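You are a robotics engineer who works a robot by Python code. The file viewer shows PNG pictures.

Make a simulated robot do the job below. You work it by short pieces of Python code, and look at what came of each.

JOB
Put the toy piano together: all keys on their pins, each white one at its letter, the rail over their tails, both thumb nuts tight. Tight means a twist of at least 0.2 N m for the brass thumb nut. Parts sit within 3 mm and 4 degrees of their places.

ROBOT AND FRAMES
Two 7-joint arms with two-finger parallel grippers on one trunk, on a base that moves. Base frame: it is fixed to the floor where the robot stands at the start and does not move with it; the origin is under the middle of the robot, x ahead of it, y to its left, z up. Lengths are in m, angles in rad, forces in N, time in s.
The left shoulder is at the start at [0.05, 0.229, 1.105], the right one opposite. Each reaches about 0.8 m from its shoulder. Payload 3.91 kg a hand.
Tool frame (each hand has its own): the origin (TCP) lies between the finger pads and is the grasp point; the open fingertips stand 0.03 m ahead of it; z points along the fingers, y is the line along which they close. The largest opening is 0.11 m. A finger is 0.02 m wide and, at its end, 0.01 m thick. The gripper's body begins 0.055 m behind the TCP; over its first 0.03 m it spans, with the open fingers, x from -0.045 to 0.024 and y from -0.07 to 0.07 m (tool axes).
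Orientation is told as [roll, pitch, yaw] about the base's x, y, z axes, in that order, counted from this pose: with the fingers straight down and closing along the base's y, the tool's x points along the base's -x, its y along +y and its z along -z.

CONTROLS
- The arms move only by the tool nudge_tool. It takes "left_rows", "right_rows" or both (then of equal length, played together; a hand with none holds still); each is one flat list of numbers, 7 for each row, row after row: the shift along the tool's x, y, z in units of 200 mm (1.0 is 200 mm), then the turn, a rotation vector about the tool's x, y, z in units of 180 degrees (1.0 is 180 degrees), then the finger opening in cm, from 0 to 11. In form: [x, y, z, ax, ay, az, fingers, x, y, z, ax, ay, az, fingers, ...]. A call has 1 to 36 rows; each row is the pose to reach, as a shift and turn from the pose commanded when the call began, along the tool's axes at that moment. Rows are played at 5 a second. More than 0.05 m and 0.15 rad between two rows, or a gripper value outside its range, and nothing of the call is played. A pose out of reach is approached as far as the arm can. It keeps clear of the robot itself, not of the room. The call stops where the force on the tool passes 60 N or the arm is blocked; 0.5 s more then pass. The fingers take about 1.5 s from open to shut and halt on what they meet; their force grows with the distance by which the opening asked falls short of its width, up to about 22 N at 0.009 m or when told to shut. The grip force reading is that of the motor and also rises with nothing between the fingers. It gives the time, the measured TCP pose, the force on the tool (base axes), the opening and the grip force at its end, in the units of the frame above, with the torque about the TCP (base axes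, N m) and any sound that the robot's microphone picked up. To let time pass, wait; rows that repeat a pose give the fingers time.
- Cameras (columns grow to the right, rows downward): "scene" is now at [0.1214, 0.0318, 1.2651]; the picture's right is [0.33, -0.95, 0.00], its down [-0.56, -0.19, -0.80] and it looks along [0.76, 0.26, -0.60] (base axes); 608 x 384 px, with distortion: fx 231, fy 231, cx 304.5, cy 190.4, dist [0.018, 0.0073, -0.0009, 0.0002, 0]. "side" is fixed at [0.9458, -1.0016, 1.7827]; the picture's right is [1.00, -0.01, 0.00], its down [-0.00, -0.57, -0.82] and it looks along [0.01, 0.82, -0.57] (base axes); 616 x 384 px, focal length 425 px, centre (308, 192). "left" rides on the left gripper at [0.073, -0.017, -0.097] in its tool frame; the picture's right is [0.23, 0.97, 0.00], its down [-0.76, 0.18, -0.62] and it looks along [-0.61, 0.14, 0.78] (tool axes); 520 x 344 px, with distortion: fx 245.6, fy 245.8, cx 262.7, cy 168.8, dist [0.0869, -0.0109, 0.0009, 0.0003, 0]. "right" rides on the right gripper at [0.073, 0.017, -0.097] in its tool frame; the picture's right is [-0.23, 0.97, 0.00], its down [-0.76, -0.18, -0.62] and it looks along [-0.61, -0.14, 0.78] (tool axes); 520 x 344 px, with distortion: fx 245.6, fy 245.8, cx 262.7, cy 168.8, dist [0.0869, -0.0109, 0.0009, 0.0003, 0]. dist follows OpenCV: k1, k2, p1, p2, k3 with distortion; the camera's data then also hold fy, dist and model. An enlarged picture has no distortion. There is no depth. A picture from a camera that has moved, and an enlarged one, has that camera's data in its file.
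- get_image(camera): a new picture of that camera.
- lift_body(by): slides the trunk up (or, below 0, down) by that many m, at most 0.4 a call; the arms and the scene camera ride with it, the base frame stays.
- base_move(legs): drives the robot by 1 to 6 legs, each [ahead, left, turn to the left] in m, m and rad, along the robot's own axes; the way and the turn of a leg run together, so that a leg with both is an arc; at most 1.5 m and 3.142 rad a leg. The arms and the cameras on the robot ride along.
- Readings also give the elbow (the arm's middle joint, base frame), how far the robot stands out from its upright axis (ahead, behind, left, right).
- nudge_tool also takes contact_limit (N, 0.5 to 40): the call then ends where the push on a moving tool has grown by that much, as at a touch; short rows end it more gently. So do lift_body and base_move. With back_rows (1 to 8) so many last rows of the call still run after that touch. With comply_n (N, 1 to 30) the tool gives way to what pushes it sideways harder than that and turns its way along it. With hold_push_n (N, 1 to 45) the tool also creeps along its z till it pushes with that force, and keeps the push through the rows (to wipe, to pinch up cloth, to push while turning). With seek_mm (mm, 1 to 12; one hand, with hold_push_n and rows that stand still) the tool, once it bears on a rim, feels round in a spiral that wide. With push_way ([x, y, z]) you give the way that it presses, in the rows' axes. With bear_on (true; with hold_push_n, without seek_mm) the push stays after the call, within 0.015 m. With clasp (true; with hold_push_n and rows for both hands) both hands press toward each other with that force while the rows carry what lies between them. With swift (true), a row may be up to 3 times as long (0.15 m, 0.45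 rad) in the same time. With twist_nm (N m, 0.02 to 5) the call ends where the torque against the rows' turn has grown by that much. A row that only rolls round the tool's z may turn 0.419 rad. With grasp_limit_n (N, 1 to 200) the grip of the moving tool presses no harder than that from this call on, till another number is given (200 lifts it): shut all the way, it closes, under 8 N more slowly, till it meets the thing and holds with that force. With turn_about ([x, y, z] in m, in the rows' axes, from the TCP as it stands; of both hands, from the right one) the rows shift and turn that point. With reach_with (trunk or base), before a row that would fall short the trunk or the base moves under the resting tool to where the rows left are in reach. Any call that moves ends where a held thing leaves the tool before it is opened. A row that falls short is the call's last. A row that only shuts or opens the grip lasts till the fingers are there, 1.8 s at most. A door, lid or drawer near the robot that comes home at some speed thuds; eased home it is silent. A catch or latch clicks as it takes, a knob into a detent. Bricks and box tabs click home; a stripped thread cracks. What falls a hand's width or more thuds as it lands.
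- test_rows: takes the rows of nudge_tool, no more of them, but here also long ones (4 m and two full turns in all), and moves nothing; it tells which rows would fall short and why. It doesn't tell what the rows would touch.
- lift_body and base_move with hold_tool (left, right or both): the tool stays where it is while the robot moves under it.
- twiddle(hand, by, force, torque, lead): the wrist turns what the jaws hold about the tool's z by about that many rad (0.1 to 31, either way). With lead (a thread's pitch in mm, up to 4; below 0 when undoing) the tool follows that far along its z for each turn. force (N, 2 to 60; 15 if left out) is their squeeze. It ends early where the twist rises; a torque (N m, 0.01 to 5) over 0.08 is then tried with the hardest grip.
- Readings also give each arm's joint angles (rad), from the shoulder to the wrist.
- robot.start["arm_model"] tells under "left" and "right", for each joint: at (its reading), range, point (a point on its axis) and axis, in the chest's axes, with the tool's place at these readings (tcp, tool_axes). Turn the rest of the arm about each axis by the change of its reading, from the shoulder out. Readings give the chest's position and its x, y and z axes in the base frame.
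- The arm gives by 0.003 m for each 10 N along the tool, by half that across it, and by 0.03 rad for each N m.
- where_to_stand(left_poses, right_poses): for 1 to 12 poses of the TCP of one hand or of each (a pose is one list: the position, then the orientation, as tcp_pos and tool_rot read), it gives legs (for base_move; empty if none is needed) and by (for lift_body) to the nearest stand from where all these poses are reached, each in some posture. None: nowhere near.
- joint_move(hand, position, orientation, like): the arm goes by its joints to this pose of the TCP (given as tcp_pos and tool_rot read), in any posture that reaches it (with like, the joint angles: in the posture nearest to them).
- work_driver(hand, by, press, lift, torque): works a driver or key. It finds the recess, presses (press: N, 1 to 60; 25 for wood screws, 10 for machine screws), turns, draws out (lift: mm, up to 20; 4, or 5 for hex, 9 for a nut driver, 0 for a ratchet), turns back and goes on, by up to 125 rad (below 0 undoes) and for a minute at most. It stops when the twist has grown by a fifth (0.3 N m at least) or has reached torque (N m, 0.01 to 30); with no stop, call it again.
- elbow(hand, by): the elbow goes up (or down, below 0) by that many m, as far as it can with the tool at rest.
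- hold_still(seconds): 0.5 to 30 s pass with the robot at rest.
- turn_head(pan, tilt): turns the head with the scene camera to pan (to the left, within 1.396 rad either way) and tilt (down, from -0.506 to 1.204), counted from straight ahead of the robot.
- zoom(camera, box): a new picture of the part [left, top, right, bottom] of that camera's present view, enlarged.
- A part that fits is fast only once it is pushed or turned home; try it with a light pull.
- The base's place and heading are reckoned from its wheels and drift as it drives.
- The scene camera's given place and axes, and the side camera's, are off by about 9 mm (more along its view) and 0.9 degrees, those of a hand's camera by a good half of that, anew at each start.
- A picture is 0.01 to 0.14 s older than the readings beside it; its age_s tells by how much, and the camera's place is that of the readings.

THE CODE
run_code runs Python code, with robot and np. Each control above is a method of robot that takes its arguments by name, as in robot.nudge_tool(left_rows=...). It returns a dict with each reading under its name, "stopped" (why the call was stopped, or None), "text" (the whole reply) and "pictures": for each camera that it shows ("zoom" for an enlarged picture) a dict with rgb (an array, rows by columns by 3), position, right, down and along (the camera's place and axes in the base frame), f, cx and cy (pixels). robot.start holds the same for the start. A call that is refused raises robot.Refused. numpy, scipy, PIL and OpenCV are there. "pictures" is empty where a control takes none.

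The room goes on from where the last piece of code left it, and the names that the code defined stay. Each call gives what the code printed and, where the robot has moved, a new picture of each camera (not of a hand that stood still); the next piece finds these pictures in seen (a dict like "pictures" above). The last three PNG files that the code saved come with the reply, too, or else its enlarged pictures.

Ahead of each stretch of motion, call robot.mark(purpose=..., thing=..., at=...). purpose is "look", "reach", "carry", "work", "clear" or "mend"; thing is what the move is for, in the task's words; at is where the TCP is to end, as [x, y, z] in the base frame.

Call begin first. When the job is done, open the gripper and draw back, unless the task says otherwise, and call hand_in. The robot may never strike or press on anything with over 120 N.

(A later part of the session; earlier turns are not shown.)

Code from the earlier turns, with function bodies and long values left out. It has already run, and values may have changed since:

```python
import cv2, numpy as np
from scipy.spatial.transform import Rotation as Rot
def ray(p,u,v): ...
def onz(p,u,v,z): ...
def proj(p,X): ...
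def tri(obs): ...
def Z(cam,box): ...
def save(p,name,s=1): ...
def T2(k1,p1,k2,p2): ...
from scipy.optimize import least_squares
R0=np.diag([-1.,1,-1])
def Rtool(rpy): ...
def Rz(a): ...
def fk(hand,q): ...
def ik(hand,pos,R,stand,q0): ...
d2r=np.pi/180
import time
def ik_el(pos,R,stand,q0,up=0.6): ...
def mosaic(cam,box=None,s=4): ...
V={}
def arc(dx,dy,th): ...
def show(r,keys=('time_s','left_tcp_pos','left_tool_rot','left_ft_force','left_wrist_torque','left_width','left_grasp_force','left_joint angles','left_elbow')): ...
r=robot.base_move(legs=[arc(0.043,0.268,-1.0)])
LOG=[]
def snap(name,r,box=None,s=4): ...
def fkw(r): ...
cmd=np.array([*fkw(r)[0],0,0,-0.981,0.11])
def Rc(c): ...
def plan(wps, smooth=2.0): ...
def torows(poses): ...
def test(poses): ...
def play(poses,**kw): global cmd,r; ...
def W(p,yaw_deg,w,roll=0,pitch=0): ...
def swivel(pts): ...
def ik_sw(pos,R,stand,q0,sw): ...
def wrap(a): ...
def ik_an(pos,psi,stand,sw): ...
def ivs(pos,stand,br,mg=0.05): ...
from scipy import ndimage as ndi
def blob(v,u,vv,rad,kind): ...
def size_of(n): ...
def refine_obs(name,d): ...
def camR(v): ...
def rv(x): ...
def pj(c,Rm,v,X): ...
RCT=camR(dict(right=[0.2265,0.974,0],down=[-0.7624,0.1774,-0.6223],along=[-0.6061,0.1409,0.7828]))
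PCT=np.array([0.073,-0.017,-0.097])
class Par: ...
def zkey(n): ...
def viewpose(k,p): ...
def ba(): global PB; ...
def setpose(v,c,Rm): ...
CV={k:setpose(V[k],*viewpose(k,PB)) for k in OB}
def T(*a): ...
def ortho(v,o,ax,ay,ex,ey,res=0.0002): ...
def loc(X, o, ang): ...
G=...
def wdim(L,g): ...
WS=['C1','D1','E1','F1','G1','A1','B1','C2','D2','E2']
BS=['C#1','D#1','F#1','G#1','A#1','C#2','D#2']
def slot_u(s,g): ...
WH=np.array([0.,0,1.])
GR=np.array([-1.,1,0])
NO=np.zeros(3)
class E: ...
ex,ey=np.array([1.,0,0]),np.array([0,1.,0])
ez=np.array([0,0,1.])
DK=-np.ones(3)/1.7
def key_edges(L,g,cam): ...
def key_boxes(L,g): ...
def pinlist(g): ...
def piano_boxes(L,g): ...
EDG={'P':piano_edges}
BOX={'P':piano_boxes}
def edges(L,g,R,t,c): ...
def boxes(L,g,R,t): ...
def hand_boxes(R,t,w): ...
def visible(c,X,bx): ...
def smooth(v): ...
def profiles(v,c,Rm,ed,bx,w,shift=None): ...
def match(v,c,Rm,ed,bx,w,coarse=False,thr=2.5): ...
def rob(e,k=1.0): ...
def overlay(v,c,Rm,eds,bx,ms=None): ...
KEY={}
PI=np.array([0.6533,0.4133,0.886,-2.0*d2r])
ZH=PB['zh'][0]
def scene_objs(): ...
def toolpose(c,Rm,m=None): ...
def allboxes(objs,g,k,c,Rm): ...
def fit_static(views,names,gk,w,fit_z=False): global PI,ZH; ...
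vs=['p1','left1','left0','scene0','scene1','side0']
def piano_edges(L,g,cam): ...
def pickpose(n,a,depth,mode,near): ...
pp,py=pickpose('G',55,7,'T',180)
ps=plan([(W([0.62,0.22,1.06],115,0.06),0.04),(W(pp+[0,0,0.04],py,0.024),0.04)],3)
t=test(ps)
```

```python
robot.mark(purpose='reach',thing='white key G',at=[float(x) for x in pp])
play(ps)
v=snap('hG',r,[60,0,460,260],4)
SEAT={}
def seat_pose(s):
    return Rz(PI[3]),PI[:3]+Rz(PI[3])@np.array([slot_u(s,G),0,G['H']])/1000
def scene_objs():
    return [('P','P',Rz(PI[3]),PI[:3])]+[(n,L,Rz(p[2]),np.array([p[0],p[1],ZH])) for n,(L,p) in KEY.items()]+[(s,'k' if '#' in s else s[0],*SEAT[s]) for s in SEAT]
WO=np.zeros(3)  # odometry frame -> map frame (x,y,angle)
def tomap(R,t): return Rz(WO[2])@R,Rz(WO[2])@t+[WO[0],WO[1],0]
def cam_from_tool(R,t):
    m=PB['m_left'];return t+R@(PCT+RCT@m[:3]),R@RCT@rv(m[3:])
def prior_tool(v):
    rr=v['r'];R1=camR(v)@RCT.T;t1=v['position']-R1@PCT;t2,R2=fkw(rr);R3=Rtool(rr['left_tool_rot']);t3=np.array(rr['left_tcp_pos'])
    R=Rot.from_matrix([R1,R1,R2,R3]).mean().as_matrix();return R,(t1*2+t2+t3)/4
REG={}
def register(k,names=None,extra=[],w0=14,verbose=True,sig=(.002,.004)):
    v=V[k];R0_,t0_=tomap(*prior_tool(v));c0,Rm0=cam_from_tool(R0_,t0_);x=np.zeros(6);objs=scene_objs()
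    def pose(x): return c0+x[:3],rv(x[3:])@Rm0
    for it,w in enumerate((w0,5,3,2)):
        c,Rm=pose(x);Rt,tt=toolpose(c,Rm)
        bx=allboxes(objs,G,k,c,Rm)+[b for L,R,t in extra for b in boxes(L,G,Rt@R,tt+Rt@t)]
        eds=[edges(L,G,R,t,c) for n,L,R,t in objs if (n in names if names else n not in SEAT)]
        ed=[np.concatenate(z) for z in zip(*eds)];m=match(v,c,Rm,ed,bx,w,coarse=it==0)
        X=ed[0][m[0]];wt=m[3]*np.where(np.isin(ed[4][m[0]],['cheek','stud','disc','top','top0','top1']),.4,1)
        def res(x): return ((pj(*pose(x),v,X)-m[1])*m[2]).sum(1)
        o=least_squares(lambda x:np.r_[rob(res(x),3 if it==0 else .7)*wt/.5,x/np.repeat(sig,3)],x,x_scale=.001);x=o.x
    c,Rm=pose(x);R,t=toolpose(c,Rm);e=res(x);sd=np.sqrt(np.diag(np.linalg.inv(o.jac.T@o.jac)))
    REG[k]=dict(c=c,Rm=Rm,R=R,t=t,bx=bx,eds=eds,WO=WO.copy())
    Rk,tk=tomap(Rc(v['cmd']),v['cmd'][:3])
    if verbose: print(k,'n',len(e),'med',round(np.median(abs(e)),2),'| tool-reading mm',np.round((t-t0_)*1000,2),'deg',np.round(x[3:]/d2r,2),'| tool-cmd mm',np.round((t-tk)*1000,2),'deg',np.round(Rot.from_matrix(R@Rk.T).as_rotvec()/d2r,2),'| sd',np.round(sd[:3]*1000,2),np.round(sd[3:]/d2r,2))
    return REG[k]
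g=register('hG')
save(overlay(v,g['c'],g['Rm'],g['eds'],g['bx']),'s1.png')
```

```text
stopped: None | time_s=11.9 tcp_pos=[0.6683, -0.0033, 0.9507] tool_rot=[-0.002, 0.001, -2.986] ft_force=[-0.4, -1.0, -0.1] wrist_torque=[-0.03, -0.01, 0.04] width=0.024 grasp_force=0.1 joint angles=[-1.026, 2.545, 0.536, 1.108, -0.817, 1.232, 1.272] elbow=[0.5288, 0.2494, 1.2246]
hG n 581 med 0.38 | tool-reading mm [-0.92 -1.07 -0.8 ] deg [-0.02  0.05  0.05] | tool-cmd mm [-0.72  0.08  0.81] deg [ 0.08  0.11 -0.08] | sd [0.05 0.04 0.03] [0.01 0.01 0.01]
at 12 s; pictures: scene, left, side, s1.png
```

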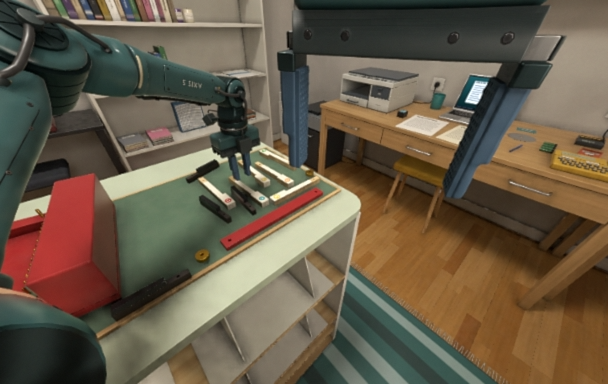

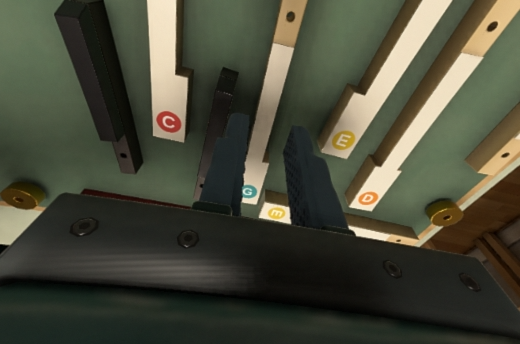

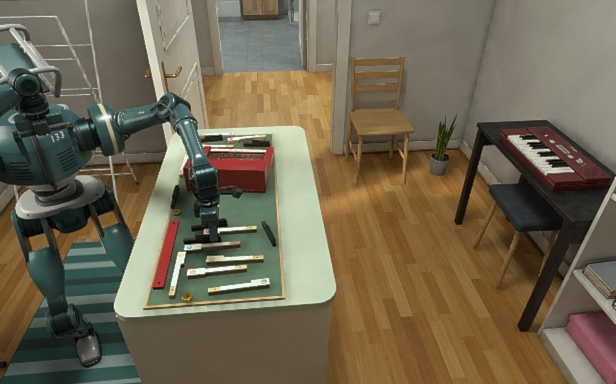

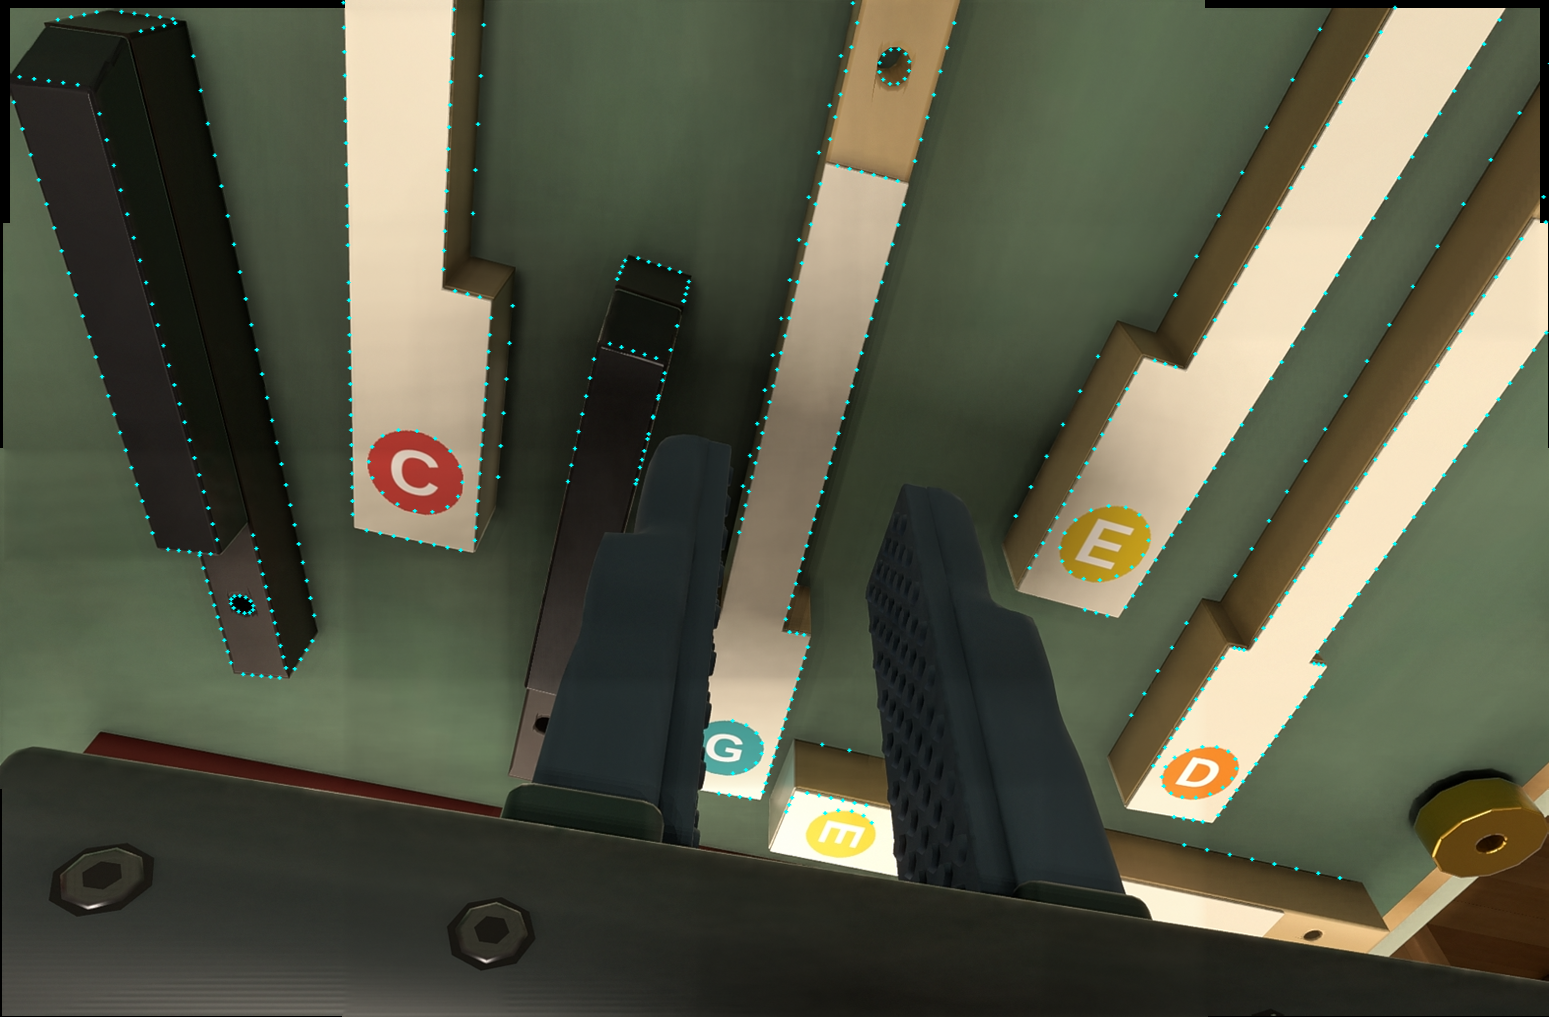

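```python
def totool(k,u,vv,z):
    m=PB['m_left'];o=setpose(V[k],PCT+RCT@m[:3],RCT@rv(m[3:]));return onz(o,u,vv,z)*1000
print([totool('hG',*uv,0.03) for uv in [(731,444),(905,485),(866,596),(662,440),(960,495)]])
print([totool('p1',*uv,0.03) for uv in [(635,382),(634,501),(1390,545),(1333,642)]])
G.update(b1=94.0,btw=10.6)
def target_cmd(k,Rw,tw,width,level=False):
    # command that brings the true tool (as seen in view k) to the map pose Rw,tw
    g=REG[k];c=V[k]['cmd'];Rb=Rz(-g['WO'][2])
    dR=Rb@Rw@g['R'].T@Rb.T;Rn=dR@Rc(c);p=c[:3]+Rb@(tw-g['t'])
    a,b,y=Rot.from_matrix(Rn@R0.T).as_euler('XYZ')
    return np.array([*p,a,b,c[5]+wrap(y-c[5]),width])
def up(c,dz,w=None):
    c=c.copy();c[2]+=dz
    if w is not None: c[6]=w
    return c
gc=target_cmd('hG',Rtool([0,0,py*d2r]),pp,0.020);print(gc)
ps=plan([(up(gc,0.02),0.02),(gc,0.012)],1.5);ps=np.vstack([ps,up(gc,0,0.0)]);print(ps)
```

```text
[array([  9.9811, -12.9361,  30.    ]), array([ 9.3289, 12.9722, 30.    ]), array([-10.8495,  12.8434,  30.    ]), array([  8.3839, -22.5348,  30.    ]), array([ 9.5801, 21.3114, 30.    ])]
[array([  9.8763, -55.6458,  30.    ]), array([ -8.8549, -55.7653,  30.    ]), array([ 9.3297, 55.9104, 30.    ]), array([-9.7475, 55.458 , 30.    ])]
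[ 0.6681 -0.0045  0.9078 -0.0014 -0.002   3.3001  0.02  ]
[[ 0.6676 -0.0045  0.9433 -0.0004 -0.0005  3.2991  0.023 ]
 [ 0.668  -0.0045  0.9302 -0.0011 -0.0016  3.2999  0.0207]
 [ 0.6681 -0.0045  0.9194 -0.0014 -0.002   3.3001  0.02  ]
 [ 0.6681 -0.0045  0.911  -0.0014 -0.002   3.3001  0.02  ]
 [ 0.6681 -0.0045  0.9078 -0.0014 -0.002   3.3001  0.02  ]
 [ 0.6681 -0.0045  0.9078 -0.0014 -0.002   3.3001  0.    ]]
at 12 s; pictures: none, as the robot has not moved
```

```python
play(ps)
def placepose(s,Rk,tk,h):
    # tool pose (map) that puts the held key (Rk,tk in the tool frame) h above its seat
    Rs,ts=seat_pose(s);Rw=Rs@Rk.T;return Rw,ts+[0,0,h]-Rw@tk
def held_nominal(n,pp,py):
    L,p=KEY[n];Rw=Rtool([0,0,py*d2r]);return L,Rw.T@Rz(p[2]),Rw.T@(np.array([p[0],p[1],ZH])-pp)
def blind_cmd(Rw,tw,width,near):
    Rb=Rz(-WO[2]);p=Rb@(tw-[WO[0],WO[1],0]);a,b,y=Rot.from_matrix(Rb@Rw@R0.T).as_euler('XYZ')
    return np.array([*p,a,b,near*d2r+wrap(y-near*d2r),width])
HELD=held_nominal('G',pp,py);print(HELD)
v=snap('gG',r,[160,0,360,220],4);save(v,'s1.png')
```

```text
stopped: None | time_s=13.7 tcp_pos=[0.6685, -0.0031, 0.9096] tool_rot=[0.005, 0.005, -2.988] ft_force=[0.7, -0.7, -0.4] wrist_torque=[-0.03, 0.02, -0.02] width=0.012 grasp_force=21.4 joint angles=[-1.093, 2.545, 0.52, 1.126, -0.826, 1.138, 1.279] elbow=[0.5309, 0.2438, 1.2105]
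('G', array([[-0., -1.,  0.],
       [-1.,  0.,  0.],
       [ 0.,  0., -1.]]), array([ 0.055 , -0.    ,  0.0241]))
at 14 s; pictures: scene, left, side, s1.png
```

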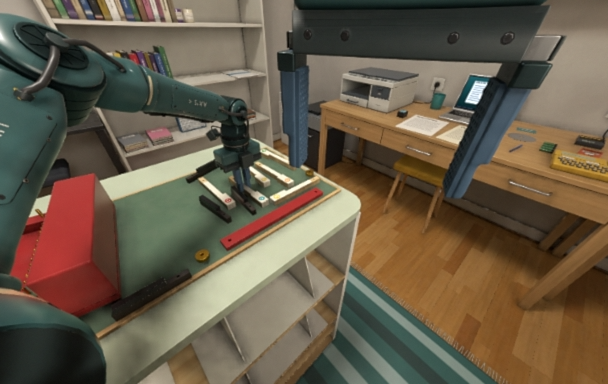

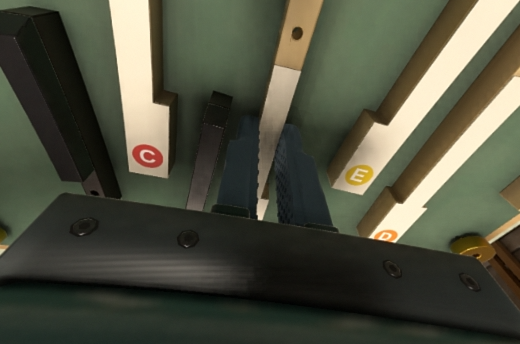

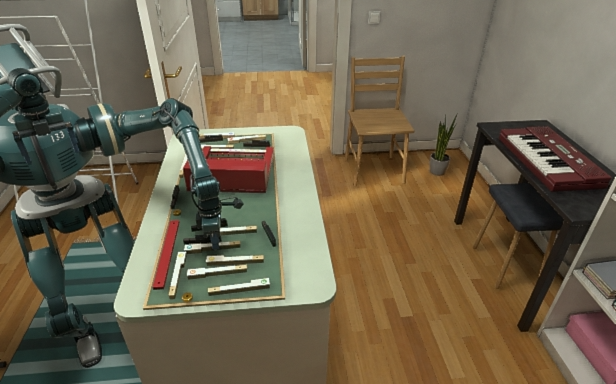

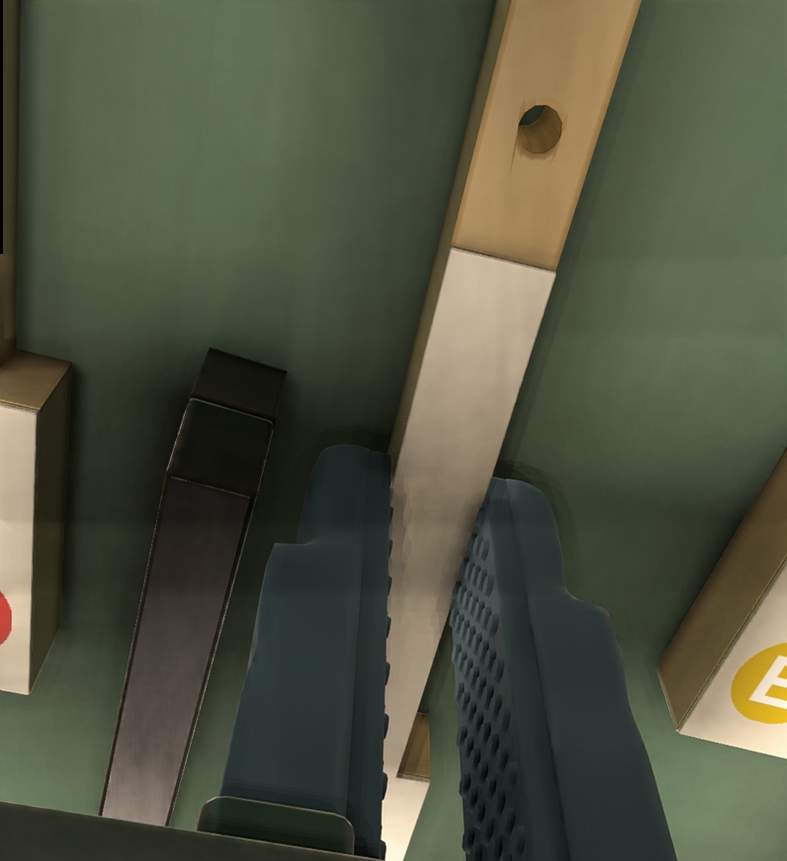

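```python
def fit_held(k,H,w0=12,sig=(.002,.001,.001,.01,.01,.01),verbose=True):
    L,Rk0,tk0=H;v=V[k];m_=PB['m_left'];c,Rm=PCT+RCT@m_[:3],RCT@rv(m_[3:]);x=np.zeros(6)
    hb=hand_boxes(np.eye(3),np.zeros(3),v['r']['left_width']+0.002)
    loc_=EDG.get(L,key_edges)(L,G,Rk0.T@(c-tk0));piv=np.array([0,0,tk0[2]])
    def pose(x): Q=rv(x[3:]);return Q@Rk0,piv+Q@(tk0-piv)+x[:3]
    for it,w in enumerate((w0,5,3,2)):
        R,t=pose(x);ed=edges(L,G,R,t,c);bx=hb+boxes(L,G,R,t);m=match(v,c,Rm,ed,bx,w,coarse=it==0)
        wt=m[3]*np.where(np.isin(ed[4][m[0]],['disc','top','top0','top1']),.5,1)
        def res(x):
            R,t=pose(x);return ((pj(c,Rm,v,loc_[0][m[0]]@R.T+t)-m[1])*m[2]).sum(1)
        o=least_squares(lambda x:np.r_[rob(res(x),3 if it==0 else .7)*wt/1.0,x/np.array(sig)],x,x_scale=.001);x=o.x
    sd=np.sqrt(np.diag(np.linalg.inv(o.jac.T@o.jac)));e=res(x)
    if verbose: print('held n',len(e),'med',round(np.median(abs(e)),2),'shift mm',np.round(x[:3]*1000,2),'deg',np.round(x[3:]/d2r,2),'sd',np.round(sd[:3]*1000,2),np.round(sd[3:]/d2r,2))
    return (L,*pose(x))
H1=fit_held('gG',HELD)
g=register('gG',names=[n for n in KEY if n!='G'],extra=[H1])
print('key in map',g['R']@H1[2]+g['t'],KEY['G'],ZH)
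del KEY['G']
Rw,tw=placepose('G1',HELD[1],HELD[2],0.023);hc=blind_cmd(Rw,tw,0,90);print(hc)
def via(p,yaw,w=0): return np.array([*p,0,0,yaw,w])
ps=plan([(up(cmd,0.035),0.02),(via([0.668,0.14,1.045],160*d2r),0.04),(via([hc[0],hc[1]+0.004,1.035],hc[5]),0.04),(hc,0.025)],2.5)
t=test(ps);print(ps[:,[0,1,2,5]])
```

```text
held n 64 med 0.2 shift mm [-0.29 -0.07  0.75] deg [-0.59 -0.76  0.19] sd [0.11 0.05 0.25] [0.2  0.21 0.05]
gG n 75 med 0.33 | tool-reading mm [-0.91 -1.34  0.35] deg [-0.01 -0.03  0.  ] | tool-cmd mm [-0.93  0.33  0.92] deg [-0.14 -0.26 -0.24] | sd [0.31 0.27 0.21] [0.09 0.14 0.05]
key in map [0.7214 0.004  0.8834] ['G', array([ 0.7217,  0.0041, -4.5552])] 0.8844757205962883
[ 0.6669  0.4671  0.9502 -0.      0.      1.537   0.    ]
22 rows: left hand would fall short: row 13, 14, 15, 16, 17, 18, 19 (row 13: joint 1, 6 at its end (1 is at the shoulder); short by 0.012 m and 0.052 rad; another posture of the arm reaches the last pose; with reach_with the robot looks for a place from which the rows are in reach)
[[ 0.6681 -0.0045  0.9119  3.3001]
 [ 0.6681 -0.0042  0.9235  3.2988]
 [ 0.6681  0.0049  0.9426  3.2668]
 [ 0.6681  0.0261  0.9639  3.1927]
 [ 0.6681  0.0568  0.9862  3.0846]
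 [ 0.668   0.0885  1.0086  2.9735]
 [ 0.668   0.1203  1.0288  2.8608]
 [ 0.6679  0.1532  1.0407  2.741 ]
 [ 0.6678  0.1872  1.0436  2.6136]
 [ 0.6677  0.2216  1.0425  2.4829]
 [ 0.6676  0.2561  1.0415  2.3523]
 [ 0.6675  0.2905  1.0405  2.2216]
 [ 0.6674  0.325   1.0394  2.0909]
 [ 0.6673  0.3594  1.0384  1.9603]
 [ 0.6672  0.3939  1.0373  1.8296]
 [ 0.6671  0.4283  1.0363  1.699 ]
 [ 0.667   0.455   1.0302  1.5969]
 [ 0.6669  0.4681  1.0153  1.5445]
 [ 0.6669  0.469   0.9925  1.537 ]
 [ 0.6669  0.468   0.9697  1.537 ]
 [ 0.6669  0.4673  0.9553  1.537 ]
 [ 0.6669  0.4671  0.9502  1.537 ]]
at 14 s; pictures: scene, side
```

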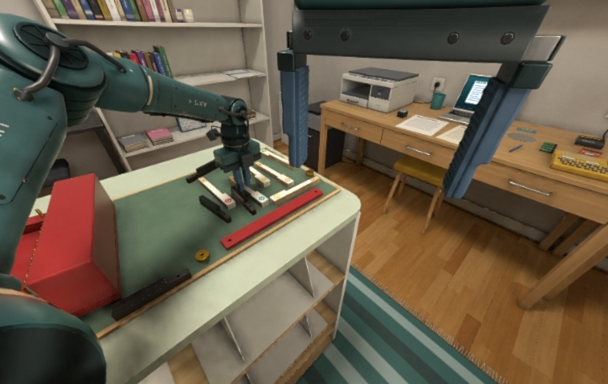

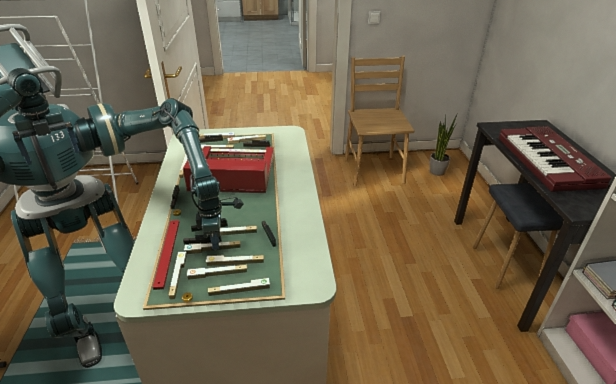

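```python
for by in (0.04,0.07,0.10,0.13):
    d=np.array([0,0,by,0,0,0,0])
    ps=plan([(via([0.668,0.14,1.035],160*d2r)-d,0.04),(via([hc[0],hc[1]+0.004,1.03],hc[5])-d,0.04),(hc-d,0.025),(up(hc,-0.023)-d,0.025)],2.5)
    print(by);test(ps)
```

```text
0.04
21 rows: every row is in reach
0.07
20 rows: every row is in reach
0.1
20 rows: every row is in reach
0.13
20 rows: every row is in reach
at 14 s; pictures: scene, side
```

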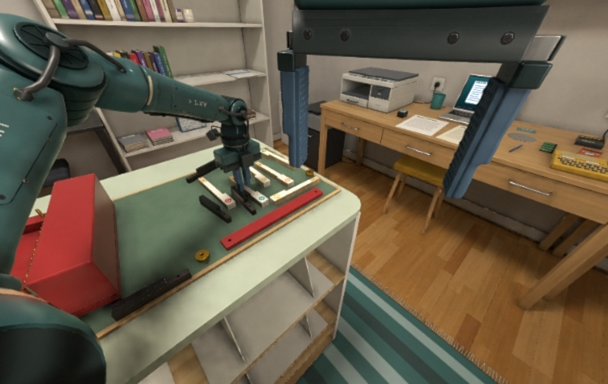

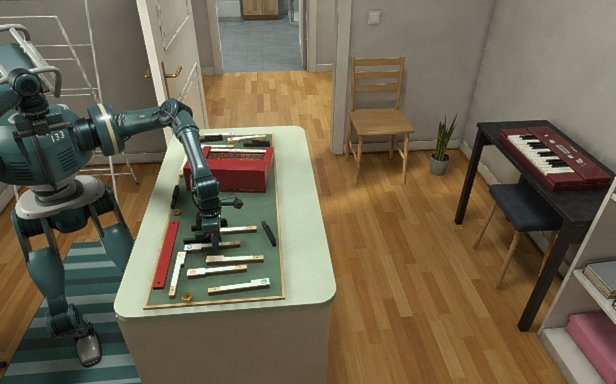

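```python
robot.mark(purpose='carry',thing='white key G',at=[float(hc[0]),float(hc[1]),float(hc[2]-0.023)])
r=robot.lift_body(by=0.09);show(r);print(r['chest position']);cmd[2]+=0.09
ps=plan([(via([0.668,0.14,1.035],160*d2r),0.04),(via([hc[0],hc[1]+0.004,1.03],hc[5]),0.04),(hc,0.025)],2.5)
t=test(ps)
if 'every row' in t['text'] and r['left_width']>0.009:
    play(ps)
    v=snap('pG',r,[60,0,460,260],4)
    H1=fit_held('pG',HELD)
    g=register('pG',names=['P'],extra=[H1])
    def held_ed(g,H): return edges(H[0],G,g['R']@H[1],g['t']+g['R']@H[2],g['c'])
    save(overlay(v,g['c'],g['Rm'],g['eds'],g['bx']),'s1.png')
```

```text
stopped: None | time_s=15.4 tcp_pos=[0.6693, -0.0044, 0.9979] tool_rot=[0.003, 0.005, -2.988] ft_force=[0.6, -1.0, -0.2] wrist_torque=[0.0, -0.04, 0.0] width=0.012 grasp_force=22.2 joint angles=[-1.098, 2.541, 0.534, 1.122, -0.836, 1.145, 1.283] elbow=[0.5372, 0.2416, 1.302]
[0.0448, 0.2643, 1.1943]
19 rows: every row is in reach
stopped: None | time_s=19.9 tcp_pos=[0.6676, 0.468, 0.9512] tool_rot=[0.002, 0.002, 1.54] ft_force=[-0.6, -0.6, -0.1] wrist_torque=[-0.02, -0.02, 0.02] width=0.012 grasp_force=21.9 joint angles=[0.726, 2.11, -1.386, 1.73, -1.196, 0.972, -1.079] elbow=[0.4405, 0.5834, 1.3035]
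held n 65 med 0.14 shift mm [-0.23  0.04  0.96] deg [ 0.09 -0.18  0.16] sd [0.11 0.05 0.24] [0.19 0.2  0.05]
pG n 244 med 0.24 | tool-reading mm [ 0.1  -0.79 -0.45] deg [ 0.09 -0.04  0.04] | tool-cmd mm [1.36 0.28 1.13] deg [-0.1   0.09  0.18] | sd [0.07 0.14 0.12] [0.05 0.02 0.01]
at 20 s; pictures: scene, right, left, side, s1.png
```

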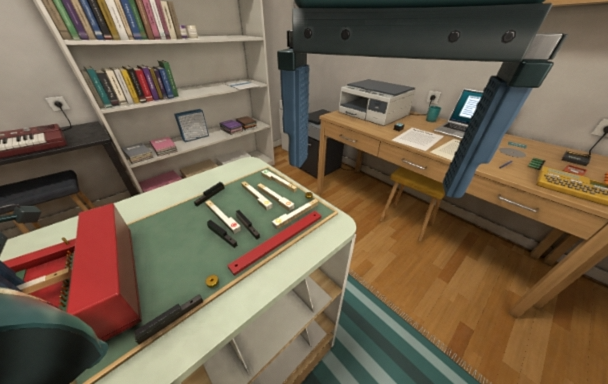

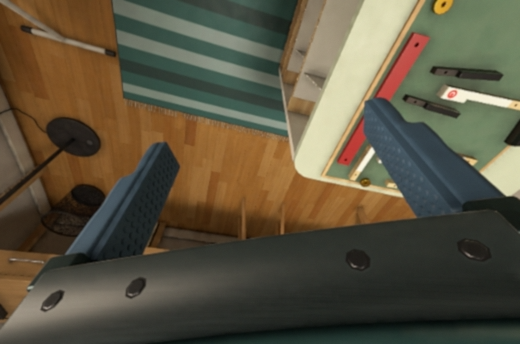

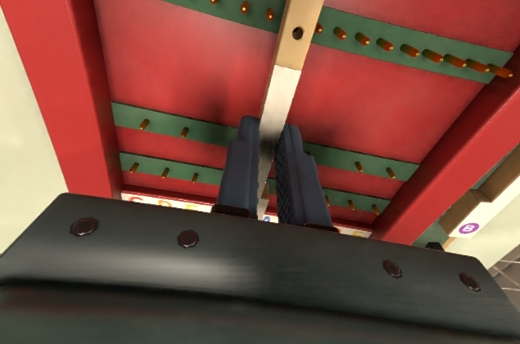

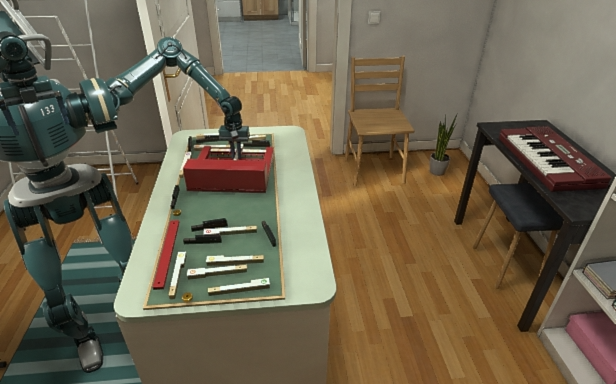

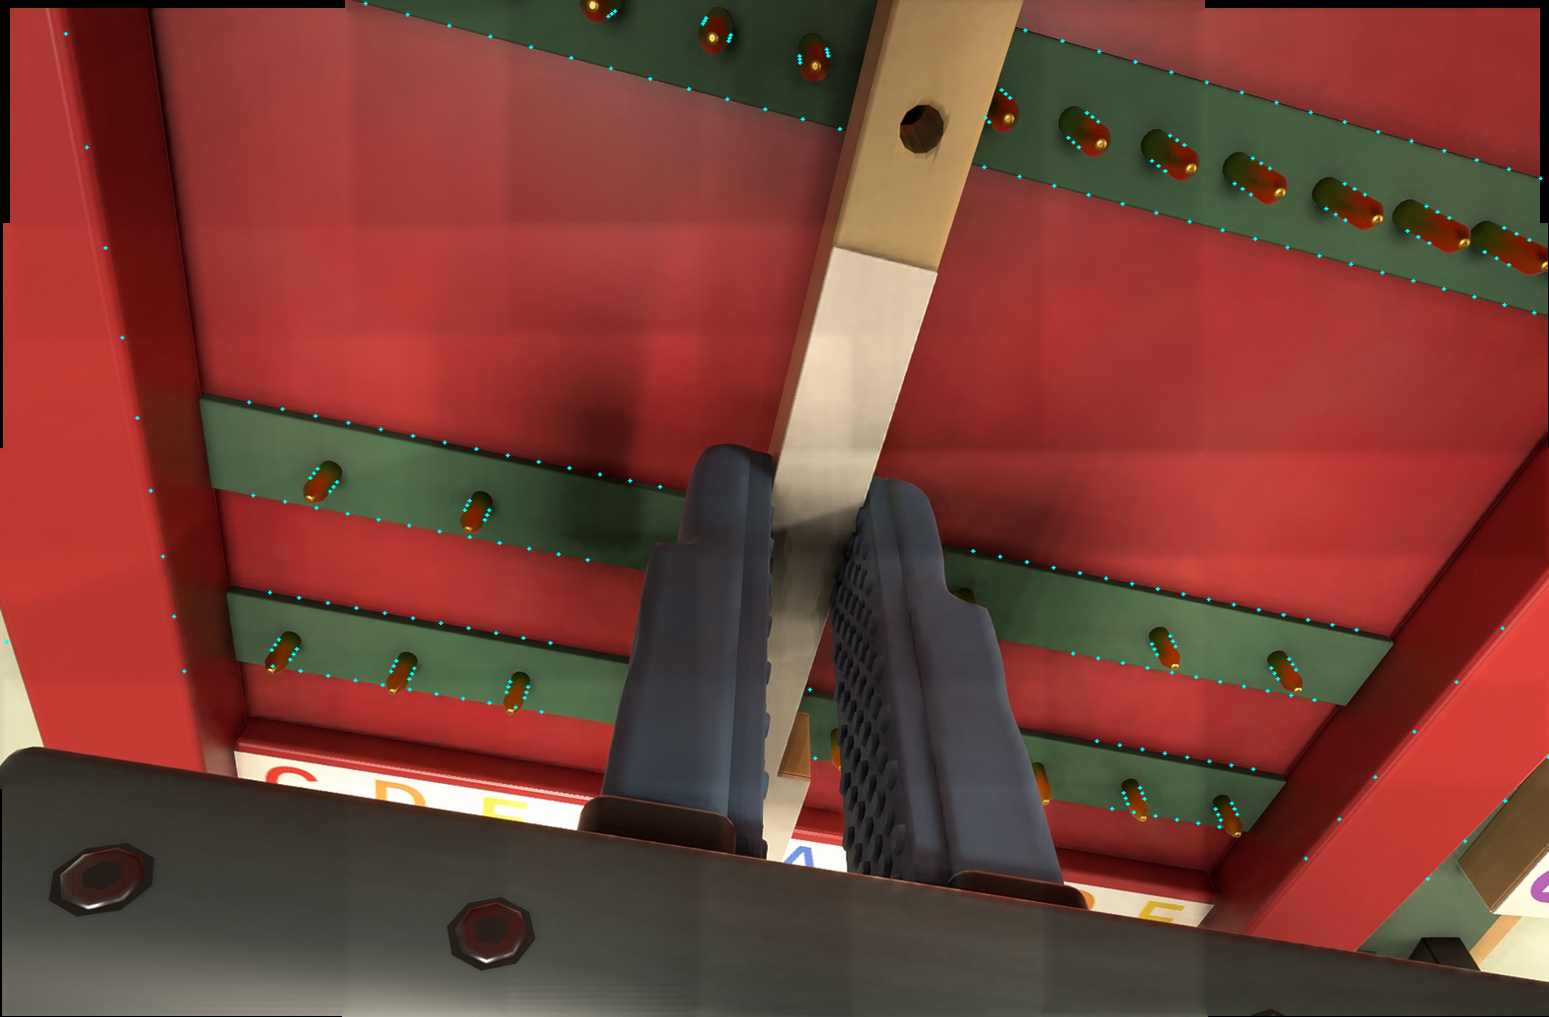

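```python
KEY0={n:[L,p.copy()] for n,(L,p) in KEY.items()};KEY0['G']=['G',np.array([0.7217,0.0041,-4.5552])]
def refit_dims(k,names,gk,w=2):
    g0=REG[k];v=V[k];c,Rm=g0['c'],g0['Rm'];M=[]
    for n in names:
        L,p=KEY0[n];ed=edges(L,G,Rz(p[2]),np.r_[p[:2],ZH],c);m=match(v,c,Rm,ed,g0['bx'],w)
        if len(m[0]): M.append((n,L,m))
    P=Par();P.add('c',np.zeros(6),[.002]*3+[.004]*3)
    for q in gk: P.add(q,G[q]/1000,0.0005)
    for n,L,m in M: P.add('o'+n,KEY0[n][1],[.0001,.0001,.001])
    def fun(p):
        g={**G,**{q:p[q][0]*1000 for q in gk}};out=[]
        for n,L,m in M:
            o=p['o'+n];X=key_edges(L,g,None)[0][m[0]]@Rz(o[2]).T+[o[0],o[1],ZH]
            out.append(rob(((pj(c+p['c'][:3],rv(p['c'][3:])@Rm,v,X)-m[1])*m[2]).sum(1),.7)*m[3]/.5)
        return np.concatenate(out)
    p=P.solve(fun,max_nfev=10);print(p['c']*1000,np.median(abs(fun(p))))
    print({q:(round(p[q][0]*1000,2),round(P.sd[q][0]*1000,2)) for q in gk});return {q:p[q][0]*1000 for q in gk}
new=refit_dims('hG',['G','Ca','Ea','Da','Eb','k1','k2'],['hw','twC','twD','twG','ofC','ofG','iv0','step','front','tiv','H','hr','bw','btw','bh','b0','b1','bf'],3)
```

```text
[ 0.0989 -0.3356 -0.1552  1.3507  0.2463 -0.9069] 0.2163019164762968
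{'hw': (np.float64(22.4), np.float64(0.02)), 'twC': (np.float64(14.51), np.float64(0.02)), 'twD': (np.float64(13.81), np.float64(0.03)), 'twG': (np.float64(13.01), np.float64(0.02)), 'ofC': (np.float64(3.93), np.float64(0.03)), 'ofG': (np.float64(1.36), np.float64(0.04)), 'iv0': (np.float64(14.08), np.float64(0.04)), 'step': (np.float64(100.95), np.float64(0.04)), 'front': (np.float64(150.86), np.float64(0.04)), 'tiv': (np.float64(1.03), np.float64(0.06)), 'H': (np.float64(16.8), np.float64(0.06)), 'hr': (np.float64(2.44), np.float64(0.02)), 'bw': (np.float64(11.3), np.float64(0.04)), 'btw': (np.float64(10.64), np.float64(0.03)), 'bh': (np.float64(12.01), np.float64(0.06)), 'b0': (np.float64(20.57), np.float64(0.07)), 'b1': (np.float64(94.23), np.float64(0.07)), 'bf': (np.float64(99.85), np.float64(0.07))}
at 20 s; pictures: none, as the robot has not moved
```

```python
G.update(hw=22.38,twC=14.48,twD=13.8,twG=13.0,twF=13.55,ofC=3.95,ofF=4.4,ofG=1.37,iv0=14.05,step=101.,front=150.9,tiv=1.05,H=16.85,hr=2.45,bw=11.3,btw=10.6,bh=12.,b0=20.5,b1=94.2,bf=99.9)
SIGH=(.002,.001,.0004,.008,.008,.01)
H1=fit_held('pG',HELD,sig=SIGH);g=register('pG',names=['P'],extra=[H1])
def rel(g,H,s):
    Rs,ts=seat_pose(s);R=Rs.T@g['R']@H[1];t=Rs.T@(g['t']+g['R']@H[2]-ts);a=84 if H[0]=='k' else 126
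    print('key vs seat: hole mm',np.round(t*1000,2),'front pin',np.round((t+R@[0,a/1000,0])*1000-[0,a,0],2),'deg',np.round(Rot.from_matrix(R).as_rotvec()/d2r,2))
rel(g,H1,'G1')
def flat(H,k=0.5):
    # trust only part of the measured lean of the key in the hand
    L,R,t=H;n=R[:,2];ax=np.cross(n,[0,0,-1.]);Q=rv(ax*(1-k));piv=t+R@[0,0.02,0]
    return L,Q@R,piv+Q@(t-piv)
def play(poses,**kw):
    global cmd,r
    r=robot.nudge_tool(left_rows=torows(poses),**kw)
    if r['stopped'] is None: cmd=np.array(poses[-1]).copy()
    else:
        print('!!',r['text'].split('\n')[0]);z=(r['left_tcp_pos'][2]+fkw(r)[0][2])/2
        P_=np.vstack([cmd,poses]);Q=np.array([np.interp(np.linspace(0,len(P_)-1,400),np.arange(len(P_)),P_[:,j]) for j in range(7)]).T
        cmd=Q[np.linalg.norm(Q[:,:3]-(np.array(r['left_tcp_pos'])+fkw(r)[0])/2,axis=1).argmin()].copy()
    LOG.append((cmd.copy(),{k:r[k] for k in r if k not in('pictures',)}))
    show(r);return r
Hf=flat(H1);sc=target_cmd('pG',*placepose('G1',Hf[1],Hf[2],0.0),0);print(cmd,sc)
ps=np.array([up(sc,h) for h in (0.021,0.017,0.013,0.009,0.005,0.002,0.0)])
play(ps,contact_limit=4)
v=snap('iG',r,[60,0,460,260],4);H2=fit_held('iG',H1,sig=SIGH);g=register('iG',names=['P'],extra=[H2]);rel(g,H2,'G1');save(v,'s1.png')
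```

```text
held n 76 med 0.15 shift mm [ 0.03 -0.05  0.08] deg [0.09 0.42 0.01] sd [0.07 0.04 0.18] [0.17 0.17 0.04]
pG n 244 med 0.25 | tool-reading mm [ 0.11 -0.8  -0.45] deg [ 0.1  -0.04  0.05] | tool-cmd mm [1.37 0.27 1.13] deg [-0.09  0.1   0.19] | sd [0.07 0.14 0.12] [0.05 0.02 0.01]
key vs seat: hole mm [ 1.56  0.24 24.35] front pin [ 1.18  0.24 23.22] deg [-0.52  0.01  0.18]
[ 0.6669  0.4671  0.9502 -0.      0.      1.537   0.    ] [ 0.6655  0.4667  0.9262  0.0053 -0.0011  1.5339  0.    ]
stopped: None | time_s=21.6 tcp_pos=[0.6652, 0.4672, 0.9272] tool_rot=[-0.003, 0.0, 1.534] ft_force=[-0.2, 0.0, 1.1] wrist_torque=[-0.08, -0.01, 0.03] width=0.012 grasp_force=22.3 joint angles=[0.712, 2.073, -1.429, 1.724, -1.22, 0.906, -1.066] elbow=[0.45, 0.5753, 1.2955]
held n 75 med 0.2 shift mm [-0.02 -0.06 -0.28] deg [-0.2  -0.43  0.1 ] sd [0.07 0.04 0.19] [0.25 0.18 0.05]
iG n 199 med 0.23 | tool-reading mm [ 0.6  -1.49  0.58] deg [0.38 0.01 0.04] | tool-cmd mm [1.17 0.23 1.96] deg [ 0.14 -0.16 -0.05] | sd [0.06 0.11 0.11] [0.05 0.02 0.01]
key vs seat: hole mm [-0.36  0.08  0.54] front pin [0.39 0.07 1.54] deg [ 0.46 -0.09 -0.34]
at 22 s; pictures: scene, left, side, s1.png
```

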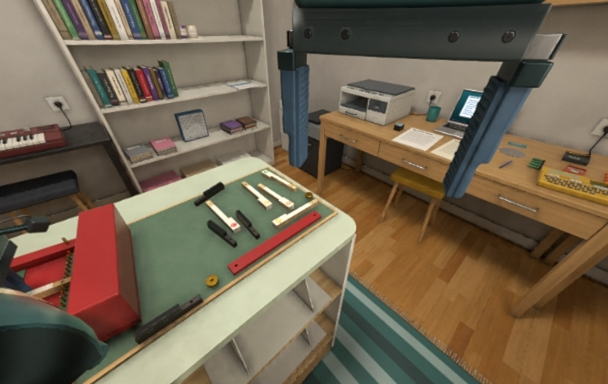

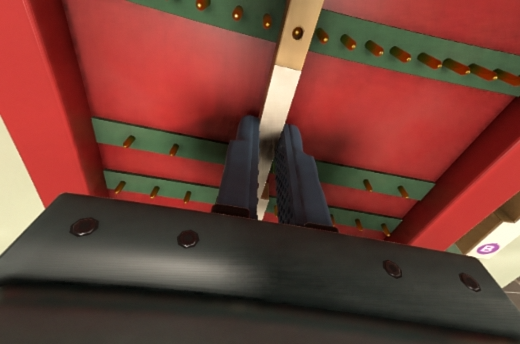

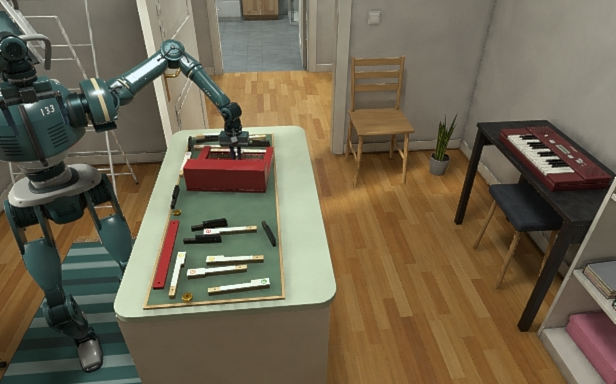

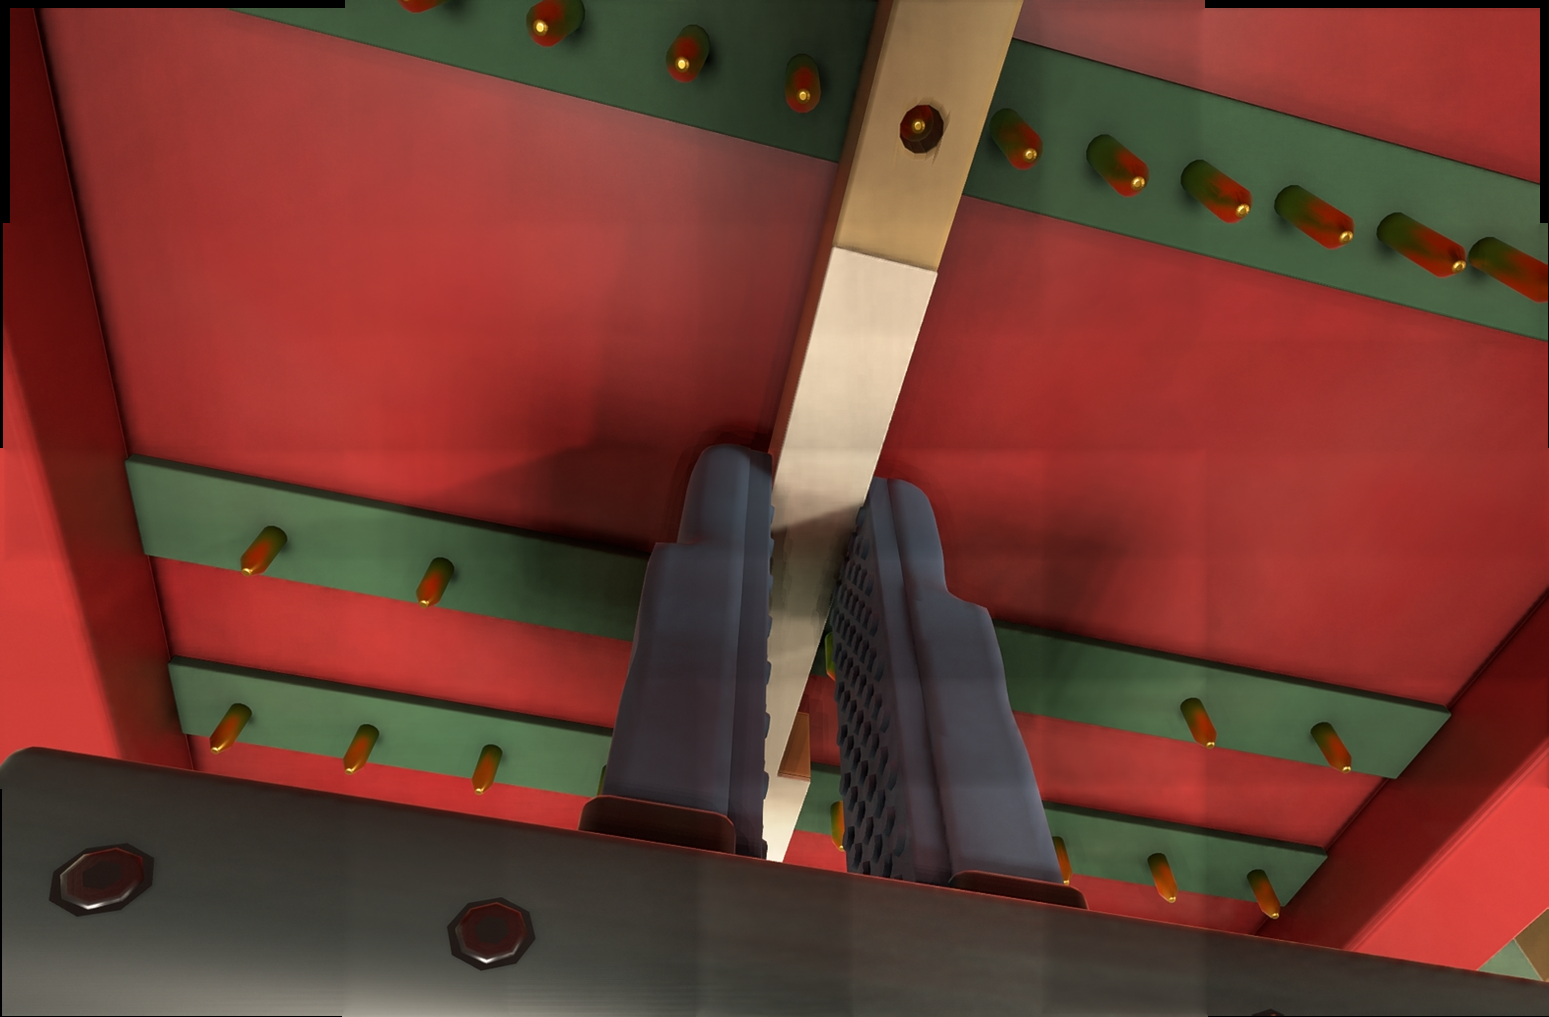

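```python
def boxpts(lo,hi,n=(3,3,3)):
    return np.array(np.meshgrid(*[np.linspace(lo[i],hi[i],n[i]) for i in range(3)])).reshape(3,-1).T
EXTRA={}
def clearance(poses,H=None,skip=(),rows=None,quiet=False):
    objs=[(n,b) for n,L,R,t in scene_objs() if n not in skip for b in boxes(L,G,R,t)]+[('mat',(np.eye(3),np.zeros(3),np.array([0.3,-.3,.8]),np.array([1.,.9,ZH-.01685])))]+[(n,b) for n,b in EXTRA.items() if n not in skip]
    Rp,tp=Rz(PI[3]),PI[:3]
    objs+=[('stud',(Rp,tp,np.array([s*.1334-.003,-.003,0]),np.array([s*.1334+.003,.003,.040]))) for s in (-1,1)]
    objs+=[('pins',(Rp,tp,np.array([-.112,v_-.002,0]),np.array([.112,v_+.002,h_]))) for v_,h_ in ((0,.0168),(.084,.0102),(.126,.0102))]
    P_=np.vstack([cmd,poses]);out=[]
    for i in range(len(poses)):
        best=(9,'')
        for f in (.33,.66,1):
            c=P_[i]+f*(P_[i+1]-P_[i]);R,t=tomap(Rc(c),c[:3]);w=max(c[6],0.012 if H else 0)
            parts={'finger':np.vstack([boxpts([-.01,w/2,.008],[.01,w/2+.011,.03],(5,3,4)),boxpts([-.01,w/2,-.055],[.01,w/2+.019,.008],(3,2,5))])}
            parts['finger']=np.vstack([parts['finger'],parts['finger']*[1,-1,1]])
            parts['body']=np.vstack([boxpts([-.045,-.075,-.085],[.024,.075,-.055],(4,7,2)),boxpts([.05,-.04,-.12],[.10,.01,-.075])])
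            if H: parts['held']=np.vstack([boxpts(np.array(a)/1000,np.array(b)/1000,(3,25,2) if H[0]!='R' else (40,3,2)) for a,b in BOX.get(H[0],key_boxes)(H[0],G)])@H[1].T+H[2]
            for pn,X in parts.items():
                X=X@R.T+t
                for n,(Rb,tb,lo,hi) in objs:
                    q=(X-tb)@Rb;d=np.linalg.norm(np.maximum(0,np.maximum(lo-q,q-hi)),axis=1).min()
                    if d<best[0]: best=(d,pn+'-'+n)
        out.append(best)
    if not quiet: print(' '.join(f'{i+1}:{d*1000:.0f}{n if d<.015 else ""}' for i,(d,n) in enumerate(out)))
    return out
ra=np.arctan2(*(PB['r2']-PB['r1'])[::-1]);rc=(PB['r1']+PB['r2'])/2
EXTRA['rail']=(Rz(ra),np.r_[rc,0],np.array([-.148,-.013,.867]),np.array([.148,.013,.8795]))
for n in ('n1','n2'): EXTRA[n]=(np.eye(3),np.r_[PB[n],0],np.array([-.013,-.013,.867]),np.array([.013,.013,.8815]))
SEAT['G1']=seat_pose('G1')
pp,py=pickpose('Eb',55,5.5,'T',90);print(pp,py)
o=up(cmd,0,0.019)
ps=np.vstack([o,plan([(up(o,0.0),0.02),(up(o,0.035),0.02),(via([0.655,0.43,1.025],o[5],0.022),0.035),(via([0.62,0.22,1.03],o[5],0.024),0.042),(W(pp+[0,0,0.035],py,0.024),0.042)],2.5)])
ps[1:,6]=np.maximum(ps[1:,6],0.019)
clearance(ps);t=test(ps);print(ps[:6])
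```

```text
[ 0.5749 -0.1355  0.91  ] 95.6825544108115
1:0finger-G1 2:2finger-G1 3:2finger-G1 4:5finger-G1 5:23 6:48 7:45 8:26 9:26 10:27 11:29 12:55 13:92 14:87 15:74 16:67 17:55 18:52 19:47 20:38 21:32 22:30
22 rows: every row is in reach
[[ 0.6655  0.4667  0.9262  0.0053 -0.0011  1.5339  0.019 ]
 [ 0.6655  0.4667  0.9268  0.0053 -0.0011  1.5339  0.019 ]
 [ 0.6655  0.4667  0.9338  0.0053 -0.0011  1.5339  0.019 ]
 [ 0.6651  0.4653  0.9492  0.0051 -0.0011  1.5339  0.019 ]
 [ 0.6629  0.4577  0.9733  0.004  -0.0008  1.5339  0.0197]
 [ 0.6588  0.4424  0.9998  0.0021 -0.0004  1.5339  0.0208]]
at 22 s; pictures: scene, side
```

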